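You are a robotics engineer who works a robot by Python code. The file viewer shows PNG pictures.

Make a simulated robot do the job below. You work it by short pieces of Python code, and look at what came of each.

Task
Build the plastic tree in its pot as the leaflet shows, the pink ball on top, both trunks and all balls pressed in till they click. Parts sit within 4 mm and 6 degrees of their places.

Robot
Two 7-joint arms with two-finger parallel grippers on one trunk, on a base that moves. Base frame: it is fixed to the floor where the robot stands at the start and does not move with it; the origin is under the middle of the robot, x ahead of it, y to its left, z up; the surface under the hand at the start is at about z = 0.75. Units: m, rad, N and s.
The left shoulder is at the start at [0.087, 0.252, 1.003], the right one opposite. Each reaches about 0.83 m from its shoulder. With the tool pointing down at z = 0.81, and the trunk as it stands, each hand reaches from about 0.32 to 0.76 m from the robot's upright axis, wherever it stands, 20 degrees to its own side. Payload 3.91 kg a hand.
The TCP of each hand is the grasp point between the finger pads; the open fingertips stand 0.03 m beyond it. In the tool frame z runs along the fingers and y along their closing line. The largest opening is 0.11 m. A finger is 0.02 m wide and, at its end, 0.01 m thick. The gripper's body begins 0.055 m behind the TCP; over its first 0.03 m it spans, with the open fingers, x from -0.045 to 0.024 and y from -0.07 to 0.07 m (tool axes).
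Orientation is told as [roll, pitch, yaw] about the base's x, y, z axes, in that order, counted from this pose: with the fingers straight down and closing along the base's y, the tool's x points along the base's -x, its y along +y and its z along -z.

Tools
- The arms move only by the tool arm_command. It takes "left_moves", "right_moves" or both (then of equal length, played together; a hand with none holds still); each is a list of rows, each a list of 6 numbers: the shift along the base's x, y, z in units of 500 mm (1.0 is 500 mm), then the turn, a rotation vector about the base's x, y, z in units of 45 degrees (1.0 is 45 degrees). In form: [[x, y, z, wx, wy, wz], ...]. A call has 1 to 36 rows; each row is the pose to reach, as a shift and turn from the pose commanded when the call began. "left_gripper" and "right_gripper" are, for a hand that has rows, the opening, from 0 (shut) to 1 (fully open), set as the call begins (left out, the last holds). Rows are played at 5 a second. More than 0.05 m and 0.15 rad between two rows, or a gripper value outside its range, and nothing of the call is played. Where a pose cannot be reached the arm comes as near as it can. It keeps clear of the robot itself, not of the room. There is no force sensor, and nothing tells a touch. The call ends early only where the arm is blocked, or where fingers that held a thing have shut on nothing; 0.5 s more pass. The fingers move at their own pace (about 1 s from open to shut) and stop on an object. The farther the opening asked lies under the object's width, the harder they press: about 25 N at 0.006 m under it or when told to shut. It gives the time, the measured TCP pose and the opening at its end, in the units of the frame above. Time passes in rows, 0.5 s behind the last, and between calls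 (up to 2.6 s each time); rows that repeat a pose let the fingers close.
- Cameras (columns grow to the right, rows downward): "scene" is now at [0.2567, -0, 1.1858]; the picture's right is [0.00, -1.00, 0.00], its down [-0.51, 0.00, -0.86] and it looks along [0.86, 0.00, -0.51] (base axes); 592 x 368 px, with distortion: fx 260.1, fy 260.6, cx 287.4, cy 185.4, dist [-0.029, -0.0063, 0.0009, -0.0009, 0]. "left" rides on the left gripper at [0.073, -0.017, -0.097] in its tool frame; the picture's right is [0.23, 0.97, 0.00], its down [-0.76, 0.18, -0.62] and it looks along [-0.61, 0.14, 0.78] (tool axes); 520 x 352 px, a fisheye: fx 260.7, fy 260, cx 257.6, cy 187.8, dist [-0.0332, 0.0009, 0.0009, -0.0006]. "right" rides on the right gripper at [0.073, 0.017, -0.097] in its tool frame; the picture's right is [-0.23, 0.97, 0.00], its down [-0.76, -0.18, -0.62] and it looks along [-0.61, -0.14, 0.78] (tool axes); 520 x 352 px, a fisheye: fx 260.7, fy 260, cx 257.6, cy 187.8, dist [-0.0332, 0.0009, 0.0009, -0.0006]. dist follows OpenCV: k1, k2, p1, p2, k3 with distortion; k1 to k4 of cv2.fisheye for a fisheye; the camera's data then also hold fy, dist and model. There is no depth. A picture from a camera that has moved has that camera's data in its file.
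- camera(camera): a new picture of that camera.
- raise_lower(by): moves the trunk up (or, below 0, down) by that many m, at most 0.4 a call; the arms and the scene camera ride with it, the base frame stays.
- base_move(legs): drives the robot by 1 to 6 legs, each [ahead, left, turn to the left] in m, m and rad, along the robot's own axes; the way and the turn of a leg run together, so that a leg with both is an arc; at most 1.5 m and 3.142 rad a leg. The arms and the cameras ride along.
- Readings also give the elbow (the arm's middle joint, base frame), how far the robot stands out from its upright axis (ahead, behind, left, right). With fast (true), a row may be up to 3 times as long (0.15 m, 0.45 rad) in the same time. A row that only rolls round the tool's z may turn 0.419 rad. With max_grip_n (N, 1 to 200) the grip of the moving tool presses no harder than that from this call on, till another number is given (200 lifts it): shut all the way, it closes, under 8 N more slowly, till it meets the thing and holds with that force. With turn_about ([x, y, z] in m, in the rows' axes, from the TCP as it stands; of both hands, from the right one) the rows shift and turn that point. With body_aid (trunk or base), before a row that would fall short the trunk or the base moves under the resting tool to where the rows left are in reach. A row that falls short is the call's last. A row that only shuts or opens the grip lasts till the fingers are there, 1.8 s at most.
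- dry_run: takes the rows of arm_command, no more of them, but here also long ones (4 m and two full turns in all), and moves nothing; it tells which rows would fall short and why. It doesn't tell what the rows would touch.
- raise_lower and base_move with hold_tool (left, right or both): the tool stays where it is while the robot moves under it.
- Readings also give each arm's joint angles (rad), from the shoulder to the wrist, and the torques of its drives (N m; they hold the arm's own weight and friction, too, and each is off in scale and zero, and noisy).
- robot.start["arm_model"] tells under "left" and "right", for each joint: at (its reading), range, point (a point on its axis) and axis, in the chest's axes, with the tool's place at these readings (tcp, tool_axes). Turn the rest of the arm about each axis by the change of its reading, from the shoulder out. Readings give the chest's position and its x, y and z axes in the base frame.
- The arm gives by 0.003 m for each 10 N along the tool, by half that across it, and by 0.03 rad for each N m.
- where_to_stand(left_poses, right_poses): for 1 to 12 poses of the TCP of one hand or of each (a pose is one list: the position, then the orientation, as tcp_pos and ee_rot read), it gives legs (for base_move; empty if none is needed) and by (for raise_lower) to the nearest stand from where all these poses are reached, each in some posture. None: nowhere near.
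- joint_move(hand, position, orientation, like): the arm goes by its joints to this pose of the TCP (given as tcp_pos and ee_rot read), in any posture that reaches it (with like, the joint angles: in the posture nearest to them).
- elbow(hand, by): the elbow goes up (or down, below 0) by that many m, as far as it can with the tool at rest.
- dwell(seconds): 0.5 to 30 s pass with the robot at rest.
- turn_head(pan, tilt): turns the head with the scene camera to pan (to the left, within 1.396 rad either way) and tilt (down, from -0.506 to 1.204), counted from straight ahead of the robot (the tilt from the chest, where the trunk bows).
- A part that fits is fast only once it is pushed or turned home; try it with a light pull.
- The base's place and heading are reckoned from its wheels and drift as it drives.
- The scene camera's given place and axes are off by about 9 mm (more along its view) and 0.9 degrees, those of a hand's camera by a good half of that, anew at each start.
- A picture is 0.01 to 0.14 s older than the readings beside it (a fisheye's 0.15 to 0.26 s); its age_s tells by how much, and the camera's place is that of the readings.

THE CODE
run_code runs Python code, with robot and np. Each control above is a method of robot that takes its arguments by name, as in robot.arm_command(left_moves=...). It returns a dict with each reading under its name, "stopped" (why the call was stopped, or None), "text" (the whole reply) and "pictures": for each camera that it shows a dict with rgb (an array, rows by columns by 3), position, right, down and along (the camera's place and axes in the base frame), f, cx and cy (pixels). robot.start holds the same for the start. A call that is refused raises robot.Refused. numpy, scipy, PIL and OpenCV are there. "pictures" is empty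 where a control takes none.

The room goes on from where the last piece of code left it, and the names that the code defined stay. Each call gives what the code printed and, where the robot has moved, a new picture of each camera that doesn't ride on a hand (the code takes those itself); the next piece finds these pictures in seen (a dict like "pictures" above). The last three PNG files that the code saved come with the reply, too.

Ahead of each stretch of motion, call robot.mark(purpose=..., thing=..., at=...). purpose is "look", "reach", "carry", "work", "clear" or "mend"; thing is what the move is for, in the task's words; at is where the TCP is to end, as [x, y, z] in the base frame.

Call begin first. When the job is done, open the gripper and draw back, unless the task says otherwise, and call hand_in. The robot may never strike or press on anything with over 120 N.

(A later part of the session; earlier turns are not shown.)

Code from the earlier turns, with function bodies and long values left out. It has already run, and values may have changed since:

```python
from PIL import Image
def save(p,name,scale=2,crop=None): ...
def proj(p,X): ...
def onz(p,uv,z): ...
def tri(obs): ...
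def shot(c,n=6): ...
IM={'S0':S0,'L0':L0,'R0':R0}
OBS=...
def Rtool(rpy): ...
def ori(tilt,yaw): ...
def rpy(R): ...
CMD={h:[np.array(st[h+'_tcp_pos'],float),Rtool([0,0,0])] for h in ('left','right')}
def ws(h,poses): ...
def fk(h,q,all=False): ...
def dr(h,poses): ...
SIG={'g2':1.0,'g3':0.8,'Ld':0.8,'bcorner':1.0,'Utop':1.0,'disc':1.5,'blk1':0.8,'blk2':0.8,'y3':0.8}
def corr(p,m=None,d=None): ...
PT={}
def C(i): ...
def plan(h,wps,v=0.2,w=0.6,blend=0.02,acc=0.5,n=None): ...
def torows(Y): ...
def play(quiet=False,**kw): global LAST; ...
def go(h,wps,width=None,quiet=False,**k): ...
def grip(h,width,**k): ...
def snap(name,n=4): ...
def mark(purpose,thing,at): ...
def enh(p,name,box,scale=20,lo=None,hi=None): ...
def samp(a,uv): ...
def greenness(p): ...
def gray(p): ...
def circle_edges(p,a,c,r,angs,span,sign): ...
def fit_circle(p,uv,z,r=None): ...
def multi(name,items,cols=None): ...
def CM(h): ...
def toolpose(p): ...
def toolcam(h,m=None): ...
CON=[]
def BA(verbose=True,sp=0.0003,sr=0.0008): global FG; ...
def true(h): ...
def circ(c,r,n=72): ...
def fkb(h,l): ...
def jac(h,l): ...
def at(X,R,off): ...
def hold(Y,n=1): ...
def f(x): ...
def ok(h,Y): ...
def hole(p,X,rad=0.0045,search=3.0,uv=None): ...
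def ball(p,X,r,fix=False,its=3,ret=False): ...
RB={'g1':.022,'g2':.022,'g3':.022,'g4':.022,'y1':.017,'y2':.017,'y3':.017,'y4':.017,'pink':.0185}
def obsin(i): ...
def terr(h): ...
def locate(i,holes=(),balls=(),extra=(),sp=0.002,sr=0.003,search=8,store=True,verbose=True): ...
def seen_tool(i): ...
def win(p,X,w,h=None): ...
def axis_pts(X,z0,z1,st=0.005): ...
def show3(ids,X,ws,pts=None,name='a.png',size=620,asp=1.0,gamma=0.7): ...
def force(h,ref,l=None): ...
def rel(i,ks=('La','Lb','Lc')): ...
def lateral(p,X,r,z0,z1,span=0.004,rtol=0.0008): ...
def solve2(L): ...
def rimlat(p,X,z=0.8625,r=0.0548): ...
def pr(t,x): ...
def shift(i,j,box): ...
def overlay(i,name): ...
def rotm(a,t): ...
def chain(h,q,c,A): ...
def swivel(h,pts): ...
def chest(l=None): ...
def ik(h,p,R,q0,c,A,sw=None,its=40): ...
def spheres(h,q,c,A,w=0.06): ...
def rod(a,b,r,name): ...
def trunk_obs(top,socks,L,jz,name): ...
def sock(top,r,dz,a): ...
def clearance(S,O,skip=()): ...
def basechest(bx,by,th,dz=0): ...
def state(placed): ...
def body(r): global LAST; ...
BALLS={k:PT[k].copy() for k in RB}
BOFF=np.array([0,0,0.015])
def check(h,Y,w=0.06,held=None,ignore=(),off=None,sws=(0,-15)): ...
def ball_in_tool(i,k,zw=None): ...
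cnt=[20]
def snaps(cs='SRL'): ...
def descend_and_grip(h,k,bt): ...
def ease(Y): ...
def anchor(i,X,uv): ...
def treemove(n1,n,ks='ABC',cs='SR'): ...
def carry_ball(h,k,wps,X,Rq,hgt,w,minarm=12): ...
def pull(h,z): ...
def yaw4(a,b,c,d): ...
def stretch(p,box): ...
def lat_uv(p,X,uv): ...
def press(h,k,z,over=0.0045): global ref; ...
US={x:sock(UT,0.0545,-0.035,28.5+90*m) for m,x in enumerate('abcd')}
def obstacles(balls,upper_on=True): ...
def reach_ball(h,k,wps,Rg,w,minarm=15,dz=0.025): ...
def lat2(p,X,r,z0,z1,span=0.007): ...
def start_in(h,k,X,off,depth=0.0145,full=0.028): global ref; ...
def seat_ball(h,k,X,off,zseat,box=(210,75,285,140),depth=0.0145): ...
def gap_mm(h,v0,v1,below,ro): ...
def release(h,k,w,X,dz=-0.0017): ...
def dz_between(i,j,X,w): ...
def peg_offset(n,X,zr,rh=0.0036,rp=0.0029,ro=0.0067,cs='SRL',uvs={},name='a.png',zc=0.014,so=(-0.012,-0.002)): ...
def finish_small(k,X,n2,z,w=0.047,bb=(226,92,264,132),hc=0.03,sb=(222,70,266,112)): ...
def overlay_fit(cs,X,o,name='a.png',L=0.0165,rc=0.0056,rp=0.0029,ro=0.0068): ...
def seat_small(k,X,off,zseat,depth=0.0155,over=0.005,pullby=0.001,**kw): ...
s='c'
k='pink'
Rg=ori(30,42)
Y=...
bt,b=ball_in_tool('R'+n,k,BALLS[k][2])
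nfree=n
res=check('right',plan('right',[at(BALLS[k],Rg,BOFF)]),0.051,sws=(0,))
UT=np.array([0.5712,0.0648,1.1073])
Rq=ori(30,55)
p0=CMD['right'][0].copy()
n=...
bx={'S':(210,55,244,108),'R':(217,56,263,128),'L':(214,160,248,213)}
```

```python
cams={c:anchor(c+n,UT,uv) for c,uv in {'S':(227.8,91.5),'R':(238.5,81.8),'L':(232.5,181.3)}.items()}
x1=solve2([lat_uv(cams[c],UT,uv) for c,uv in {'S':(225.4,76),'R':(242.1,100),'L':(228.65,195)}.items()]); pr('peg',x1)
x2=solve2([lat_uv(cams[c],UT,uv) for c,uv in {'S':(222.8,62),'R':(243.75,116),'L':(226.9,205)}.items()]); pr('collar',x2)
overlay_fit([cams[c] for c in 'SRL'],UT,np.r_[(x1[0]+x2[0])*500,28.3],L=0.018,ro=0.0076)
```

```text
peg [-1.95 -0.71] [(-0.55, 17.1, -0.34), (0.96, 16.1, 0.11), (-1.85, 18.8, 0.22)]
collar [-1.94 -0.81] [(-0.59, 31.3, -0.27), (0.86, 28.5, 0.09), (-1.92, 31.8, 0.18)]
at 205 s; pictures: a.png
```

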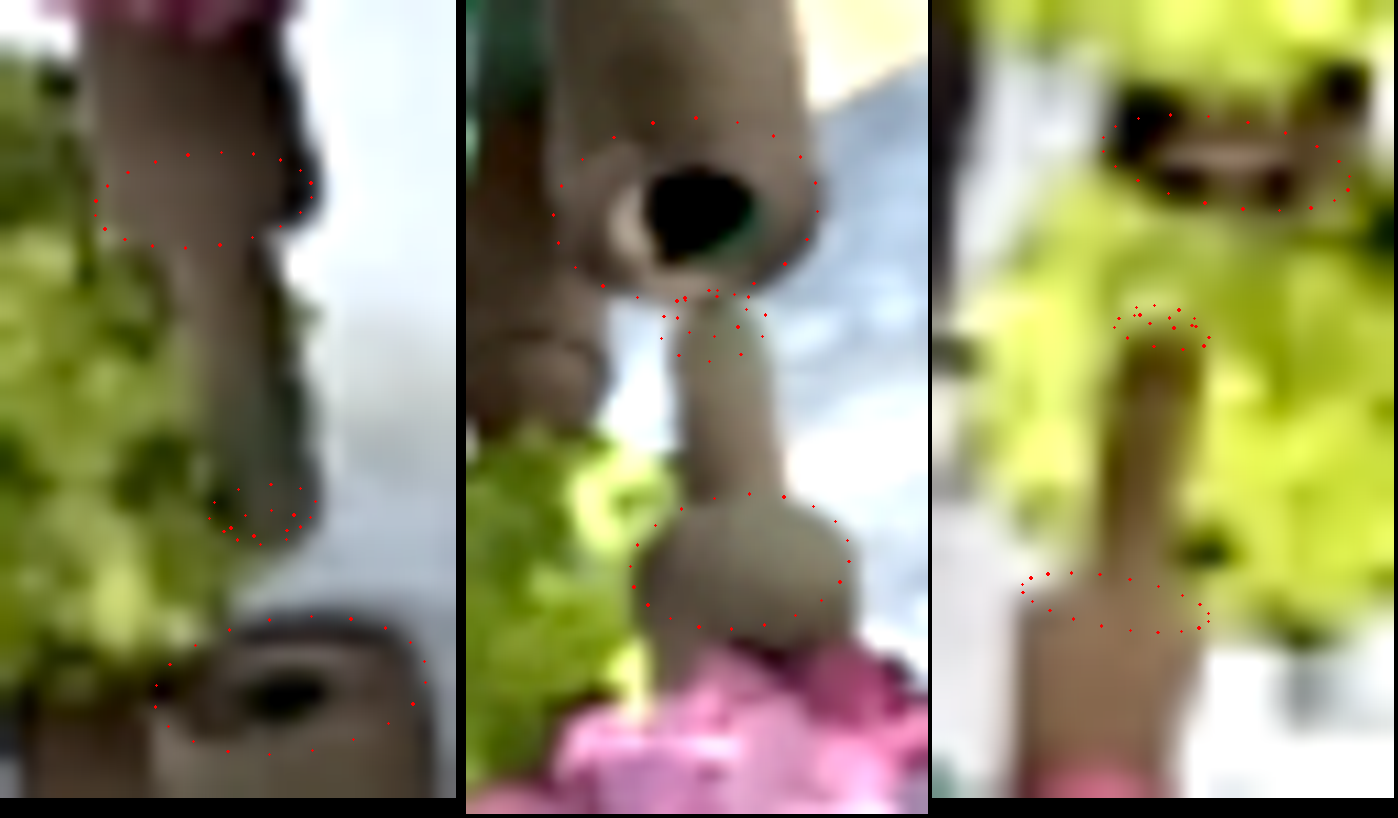

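```python
ns=seat_small(k,UT,[-0.00195,-0.00075],1.1513,depth=0.016,over=0.009,pullby=0.001,w=0.051,hc=0.0315)
```

```text
right true [0.566  0.0584 1.1645] err [-0.9  1.   1.2] [ 0.0087  0.0041 -0.003 ] fk [ 1.2  1.  -1. ] tau [14.5, 3.39, 7.58, -1.07, -0.3, -0.52, -0.03]
F [-1.7 -0.5  0.1]
115 (array([ 0.    , -0.0011,  0.0148]), (array([247.6337, 162.5338]), np.float64(0.019786703721854933), 57))
right true [0.5656 0.0571 1.1508] err [-1.3 -0.4  8.5] [ 0.0157 -0.0092 -0.0018] fk [-0.4 -0.5  7.7] tau [7.68, 1.62, 0.99, 0.38, 0.93, 1.41, -0.02]
F [ 2.   1.9 17.8]
116 (array([-0.0001, -0.001 ,  0.0148]), (array([247.9883, 162.707 ]), np.float64(0.019784792219836637), 56))
right true [0.567  0.0582 1.1528] err [0.1 0.8 0.1] [ 0.0076  0.001  -0.0013] fk [ 2.   0.3 -1.6] tau [15.6, 2.75, 8.61, -1.7, -0.46, -0.34, -0.13]
F [ 0.2  0.8 -2.3]
socket shift under the pull [0.23 0.3 ]
eased back [0.1 1.6 2.2] [0.22 0.19]
width 0.0513 [ 1.4  0.2 -0.4]
after release: socket [3.35 1.38] ball [4.64 2.24]
released True
at 210 s; pictures: scene, a.png
```

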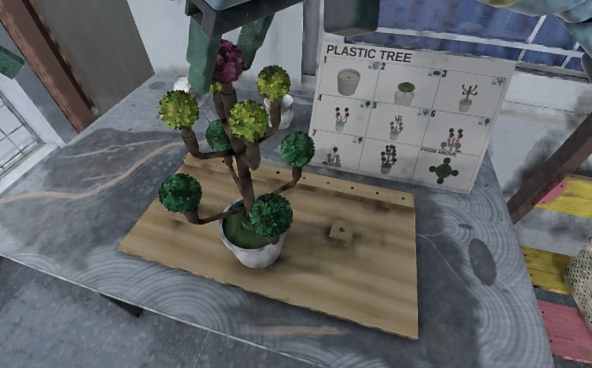

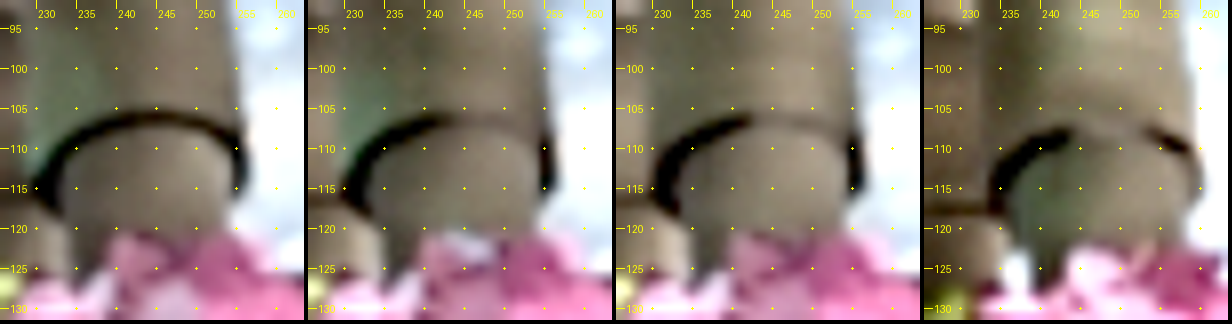

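```python
p0=CMD['right'][0].copy(); BALLS['pink']=p0+Rq@[0,0.002,0.014]
RE=(np.array([0.52,-0.125,1.17]),ori(35,60))
Y=plan('right',[(p0+[0,0,0.055],Rq),((0.54,-0.05,1.215),ori(32,58)),RE],v=0.16,acc=0.3,blend=0.04)
res=check('right',Y,0.051); assert res['arm'][0]>20 and res['fingers'][0]>=2
mark('clear','pink ball',RE[0])
play(right=Y)
n=str(cnt[0]); cnt[0]+=1
for c in 'SRL': snap(c+n,8)
save(IM['S'+n],'a.png',4,(130,30,370,290))
Image.fromarray(np.rot90(IM['R'+n]['rgb'][:250,130:400],2)).resize((1080,1000),Image.BICUBIC).save('b.png')
Image.fromarray(np.rot90(IM['L'+n]['rgb'][:250,110:380],2)).resize((1080,1000),Image.BICUBIC).save('c.png')
```

```text
clear {'arm': (42, 'body', 'pink', 0), 'fingers': (3, 'finger', 'pink', 1), 'held': (999,)} rows 11 qmax [2.44 0.86 1.18 2.09 1.69 1.82 2.81] q4min 1.63
right t 212.7 cmd [ 0.52  -0.125  1.17 ] err mm [ 0.7  1.8 -1.4] rot err [ 0.001 -0.002 -0.009] w 0.0513 q [ 2.18  0.75 -0.87  2.09 -1.34  1.61 -2.74]
at 213 s; pictures: scene, a.png, b.png, c.png
```

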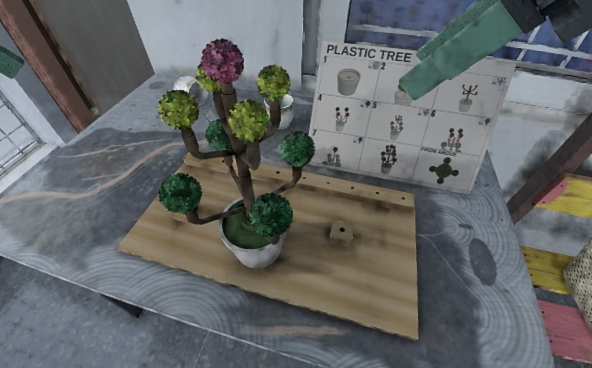

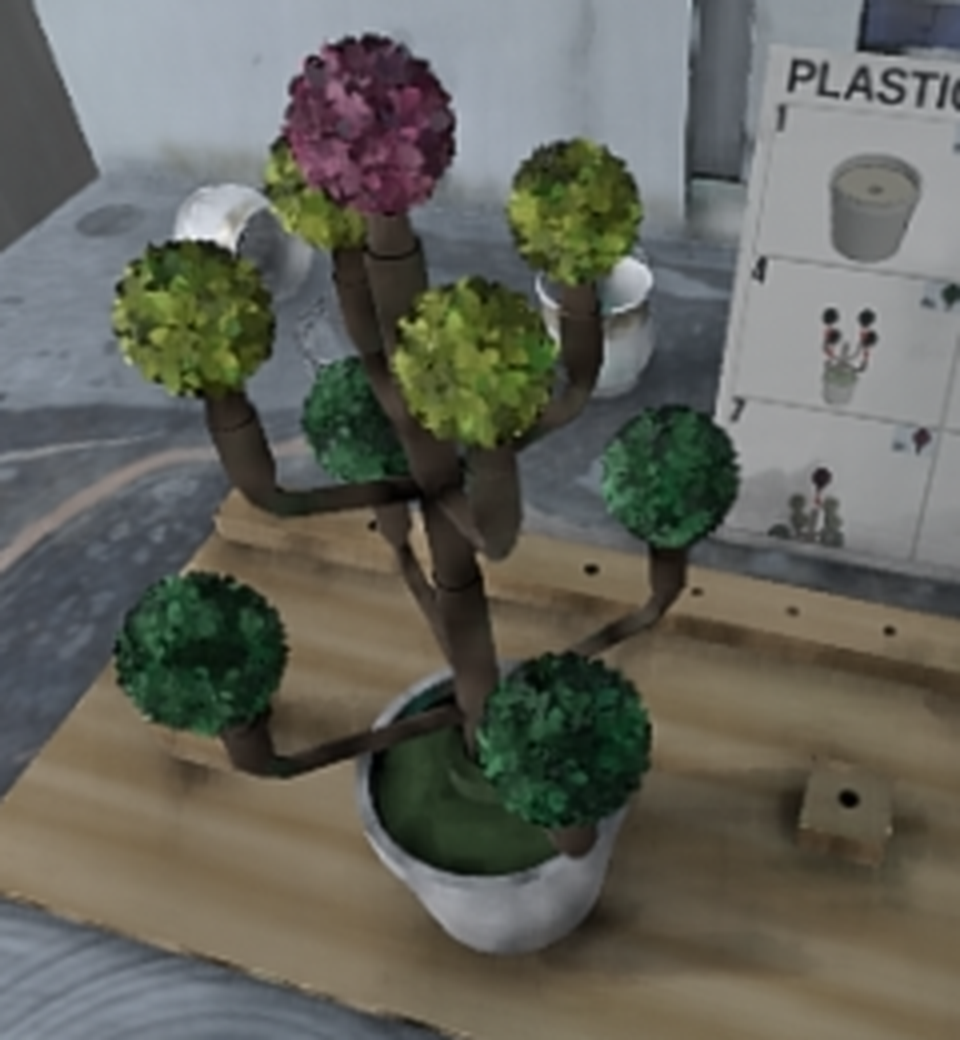

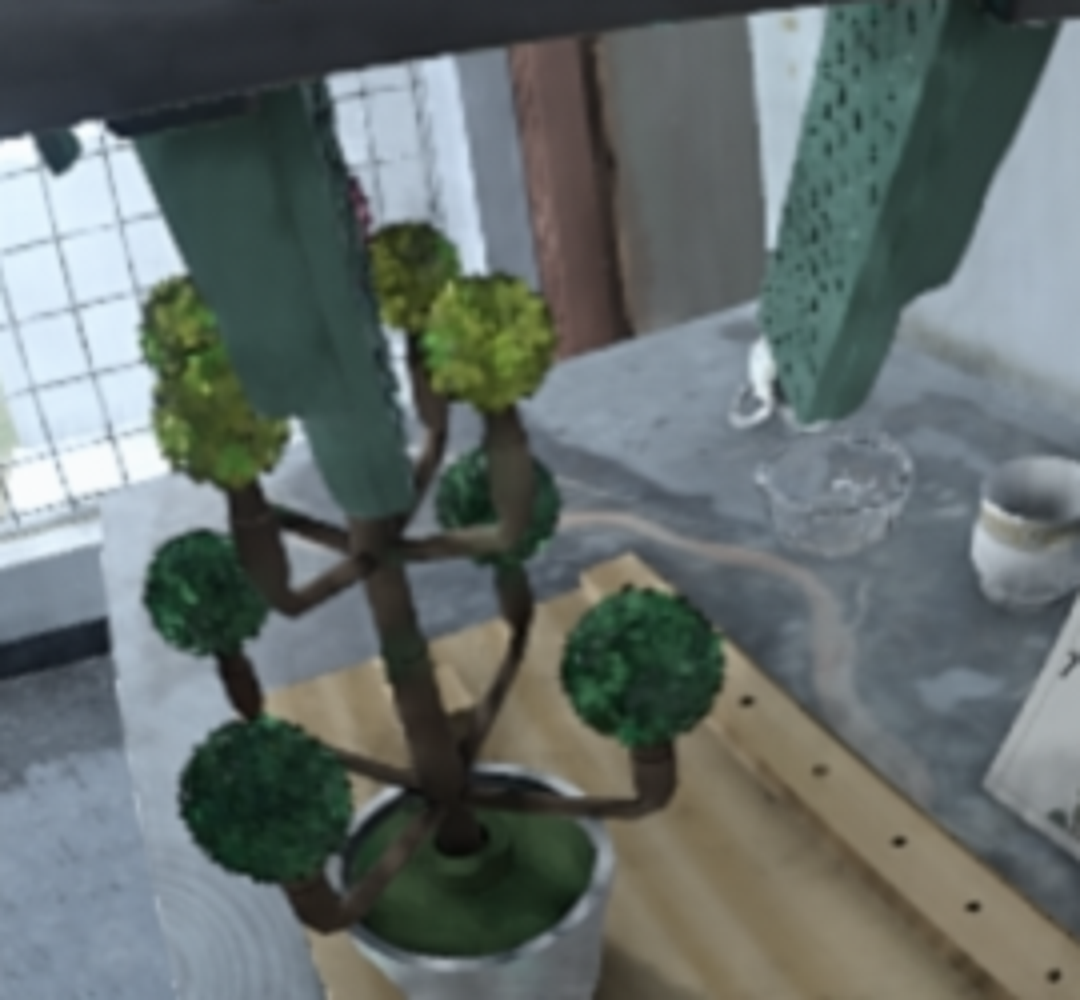

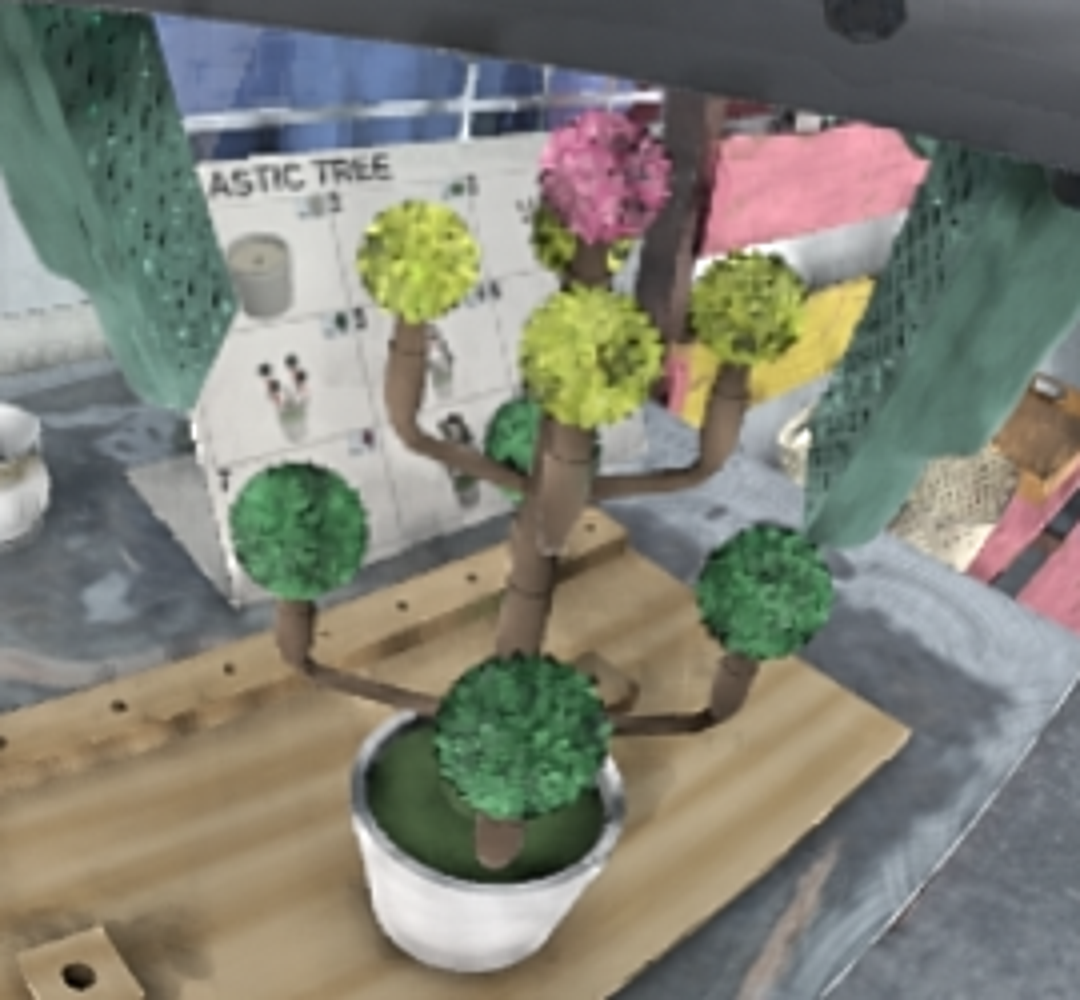

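```python
vis={'wA':'RL','wB':'SRL','wC':'SRL','wD':'SR','ua':'RL','ub':'SL','uc':'SRL','ud':'SR','up':'SL'}
for x in 'abcd': PT['u'+x]=US[x]+[0,0,0.03]; RB['u'+x]=0.0187
PT['up']=UT+[0,0,0.0315]; RB['up']=0.0198
for kk,cs in vis.items():
    OBS[kk]=[]; SIG[kk]=0.3
    for c in cs:
        b=ball(corr(IM[c+n]),PT[kk],RB[kk],fix=True)
        if b is not None and b[2]>24: OBS[kk].append((c+n,b[0]))
# rack holes, to know how far a seated ball's centre stands above its collar
for kk in ('g1','g2','g4','y1','pink','y2','y3'):
    X=np.r_[PT[kk][:2],0.7835]; OBS['h'+kk]=[]; SIG['h'+kk]=0.5
    for i in ('R'+n,'L'+n,'S'+n,'R82','R93','R102','L41','L37','R48','R111'):
        p=corr(IM[i]); u=proj(p,X)[0]
        if not(30<u[0]<490 and 10<u[1]<215): continue
        uv=hole(p,X,0.004,search=3.5)
        if np.isfinite(uv).all():
            g_=gray(p); rr=0.012/np.linalg.norm(X-p['position'])*260
            ring=uv+rr*np.array([[1,0],[-1,0],[0.7,0.4],[-0.7,-0.4]]); col=np.array([samp(p['rgb'][...,j].astype(float),ring) for j in range(3)])
            if samp(g_,uv[None])[0]<0.55*col.mean(0).min() and (col[0]>col[2]*1.15).all() and (col[0]>col[1]).all(): OBS['h'+kk].append((i,uv))
    if len(OBS['h'+kk])<3: del OBS['h'+kk]
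    else: CON.append((lambda D,kk=kk:D['h'+kk][:2]-D[kk][:2],0.0005))
BA(verbose=list(vis)+[x for x in OBS if x[0]=='h' and x!='hub']+['g1','g2','g3','g4','y2'][:0],sp=0.001,sr=0.0025)
zr=np.mean([PT[x][2] for x in OBS if x[0]=='h' and x!='hub'])
print('rack top',zr,'centre above rack: dark',np.mean([PT[x][2] for x in('g1','g2','g3','g4')])-zr,'light',PT['y2'][2]-zr,'pink',PT['pink'][2]-zr)
print('dark centre above socket',[round((PT['w'+x][2]-PT[x][2])*1000,1) for x in 'ABCD'])
print('turn lower',yaw4(*[PT['w'+x] for x in 'ABCD']),'upper',yaw4(*[PT['u'+x] for x in 'abcd']))
print('axis',np.mean([PT['w'+x] for x in 'ABCD'],0),np.mean([PT['u'+x] for x in 'abcd'],0),PT['up'])
```

```text
scene [ 0.0007  0.007   0.0046 -0.003  -0.0064  0.0045] +- [0.0009 0.0009 0.0009 0.0018 0.0018 0.0014]
left [ 0.0015  0.0026  0.0011 -0.0102  0.0046 -0.0051] +- [0.0003 0.0005 0.0007 0.002  0.0018 0.0015]
right [ 0.0044  0.0015  0.0045 -0.0017 -0.0033 -0.0049] +- [0.0003 0.0005 0.0007 0.0019 0.002  0.0017]
finger [0.0098 0.0009 0.0296] res 3.0
wB [0.5282 0.1412 0.9887] +- [0.6 0.6 0.8] S120(-0.1,-0.0) R120(-0.1,-0.1) L120(-0.1,0.0)
wC [0.4939 0.0215 0.9887] +- [0.6 0.6 0.9] S120(0.2,-0.0) R120(0.3,0.1) L120(0.3,-0.1)
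wD [ 0.6138 -0.0127  0.9883] +- [0.9 0.7 1. ] S120(0.0,0.0) R120(-0.0,0.0)
ua [0.6176 0.0901 1.1009] +- [0.7 0.8 0.8] R120(-0.1,0.5) L120(-0.1,-0.4)
ub [0.5439 0.111  1.1021] +- [0.7 0.6 0.8] S120(-0.0,0.1) L120(0.0,0.1)
uc [0.5244 0.0382 1.1018] +- [0.6 0.6 0.8] S120(-0.2,-0.3) R120(-0.0,-0.7) L120(-0.1,0.2)
ud [0.5962 0.017  1.1022] +- [0.8 0.7 0.8] S120(0.0,0.1) R120(-0.0,0.1)
up [0.5701 0.0642 1.138 ] +- [0.7 0.7 0.8] S120(-0.0,0.0) L120(0.0,0.1)
hg2 [0.8058 0.1711 0.7832] +- [0.8 0.7 1. ] L120(-0.0,0.2) S120(0.4,0.1) L41(-0.1,0.2) L37(0.3,-0.1) R48(0.1,-0.0) R111(-0.3,-0.3)
hg4 [0.7647 0.0291 0.7826] +- [0.7 0.7 0.9] L120(-0.3,0.0) S120(-0.1,0.3) R82(-0.1,0.1) R93(-0.0,0.5) R102(-0.3,0.2) L41(0.0,-0.1) R48(0.3,-0.5)
hy1 [ 0.7457 -0.0363  0.7822] +- [0.7 0.6 1. ] R120(0.3,-0.1) R82(-0.0,-0.0) L37(-0.0,0.2)
hpink [ 0.7296 -0.0921  0.7842] +- [0.7 0.6 0.9] R120(-0.0,0.4) L120(0.2,0.5) S120(-0.3,-0.2) R93(-0.2,-0.7) R102(0.7,-2.2) L37(-0.5,0.3) R48(-0.6,0.4) R111(0.4,0.4)
hy2 [ 0.7133 -0.1473  0.7833] +- [0.7 0.6 1. ] L120(0.4,-0.0) S120(-0.4,0.2) R102(-0.2,0.6) L37(0.2,-0.3) R111(-0.2,-0.2)
cost 134.79380000456644 390
rack top 0.7831041857470252 centre above rack: dark 0.036993186120098165 light 0.030318372770916313 pink 0.031444034466509896
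dark centre above socket [np.float64(37.7), np.float64(37.2), np.float64(37.0), np.float64(36.2)]
turn lower (np.float64(28.713604062529175), np.float64(29.066426802884195)) upper (np.float64(29.11224544232135), np.float64(29.06632615143674))
axis [0.5711 0.0641 0.9888] [0.5705 0.0641 1.1017] [0.5701 0.0642 1.138 ]
at 213 s; pictures: none, as the robot has not moved
```

Request:
hand_in()

```text
Handed in.
```

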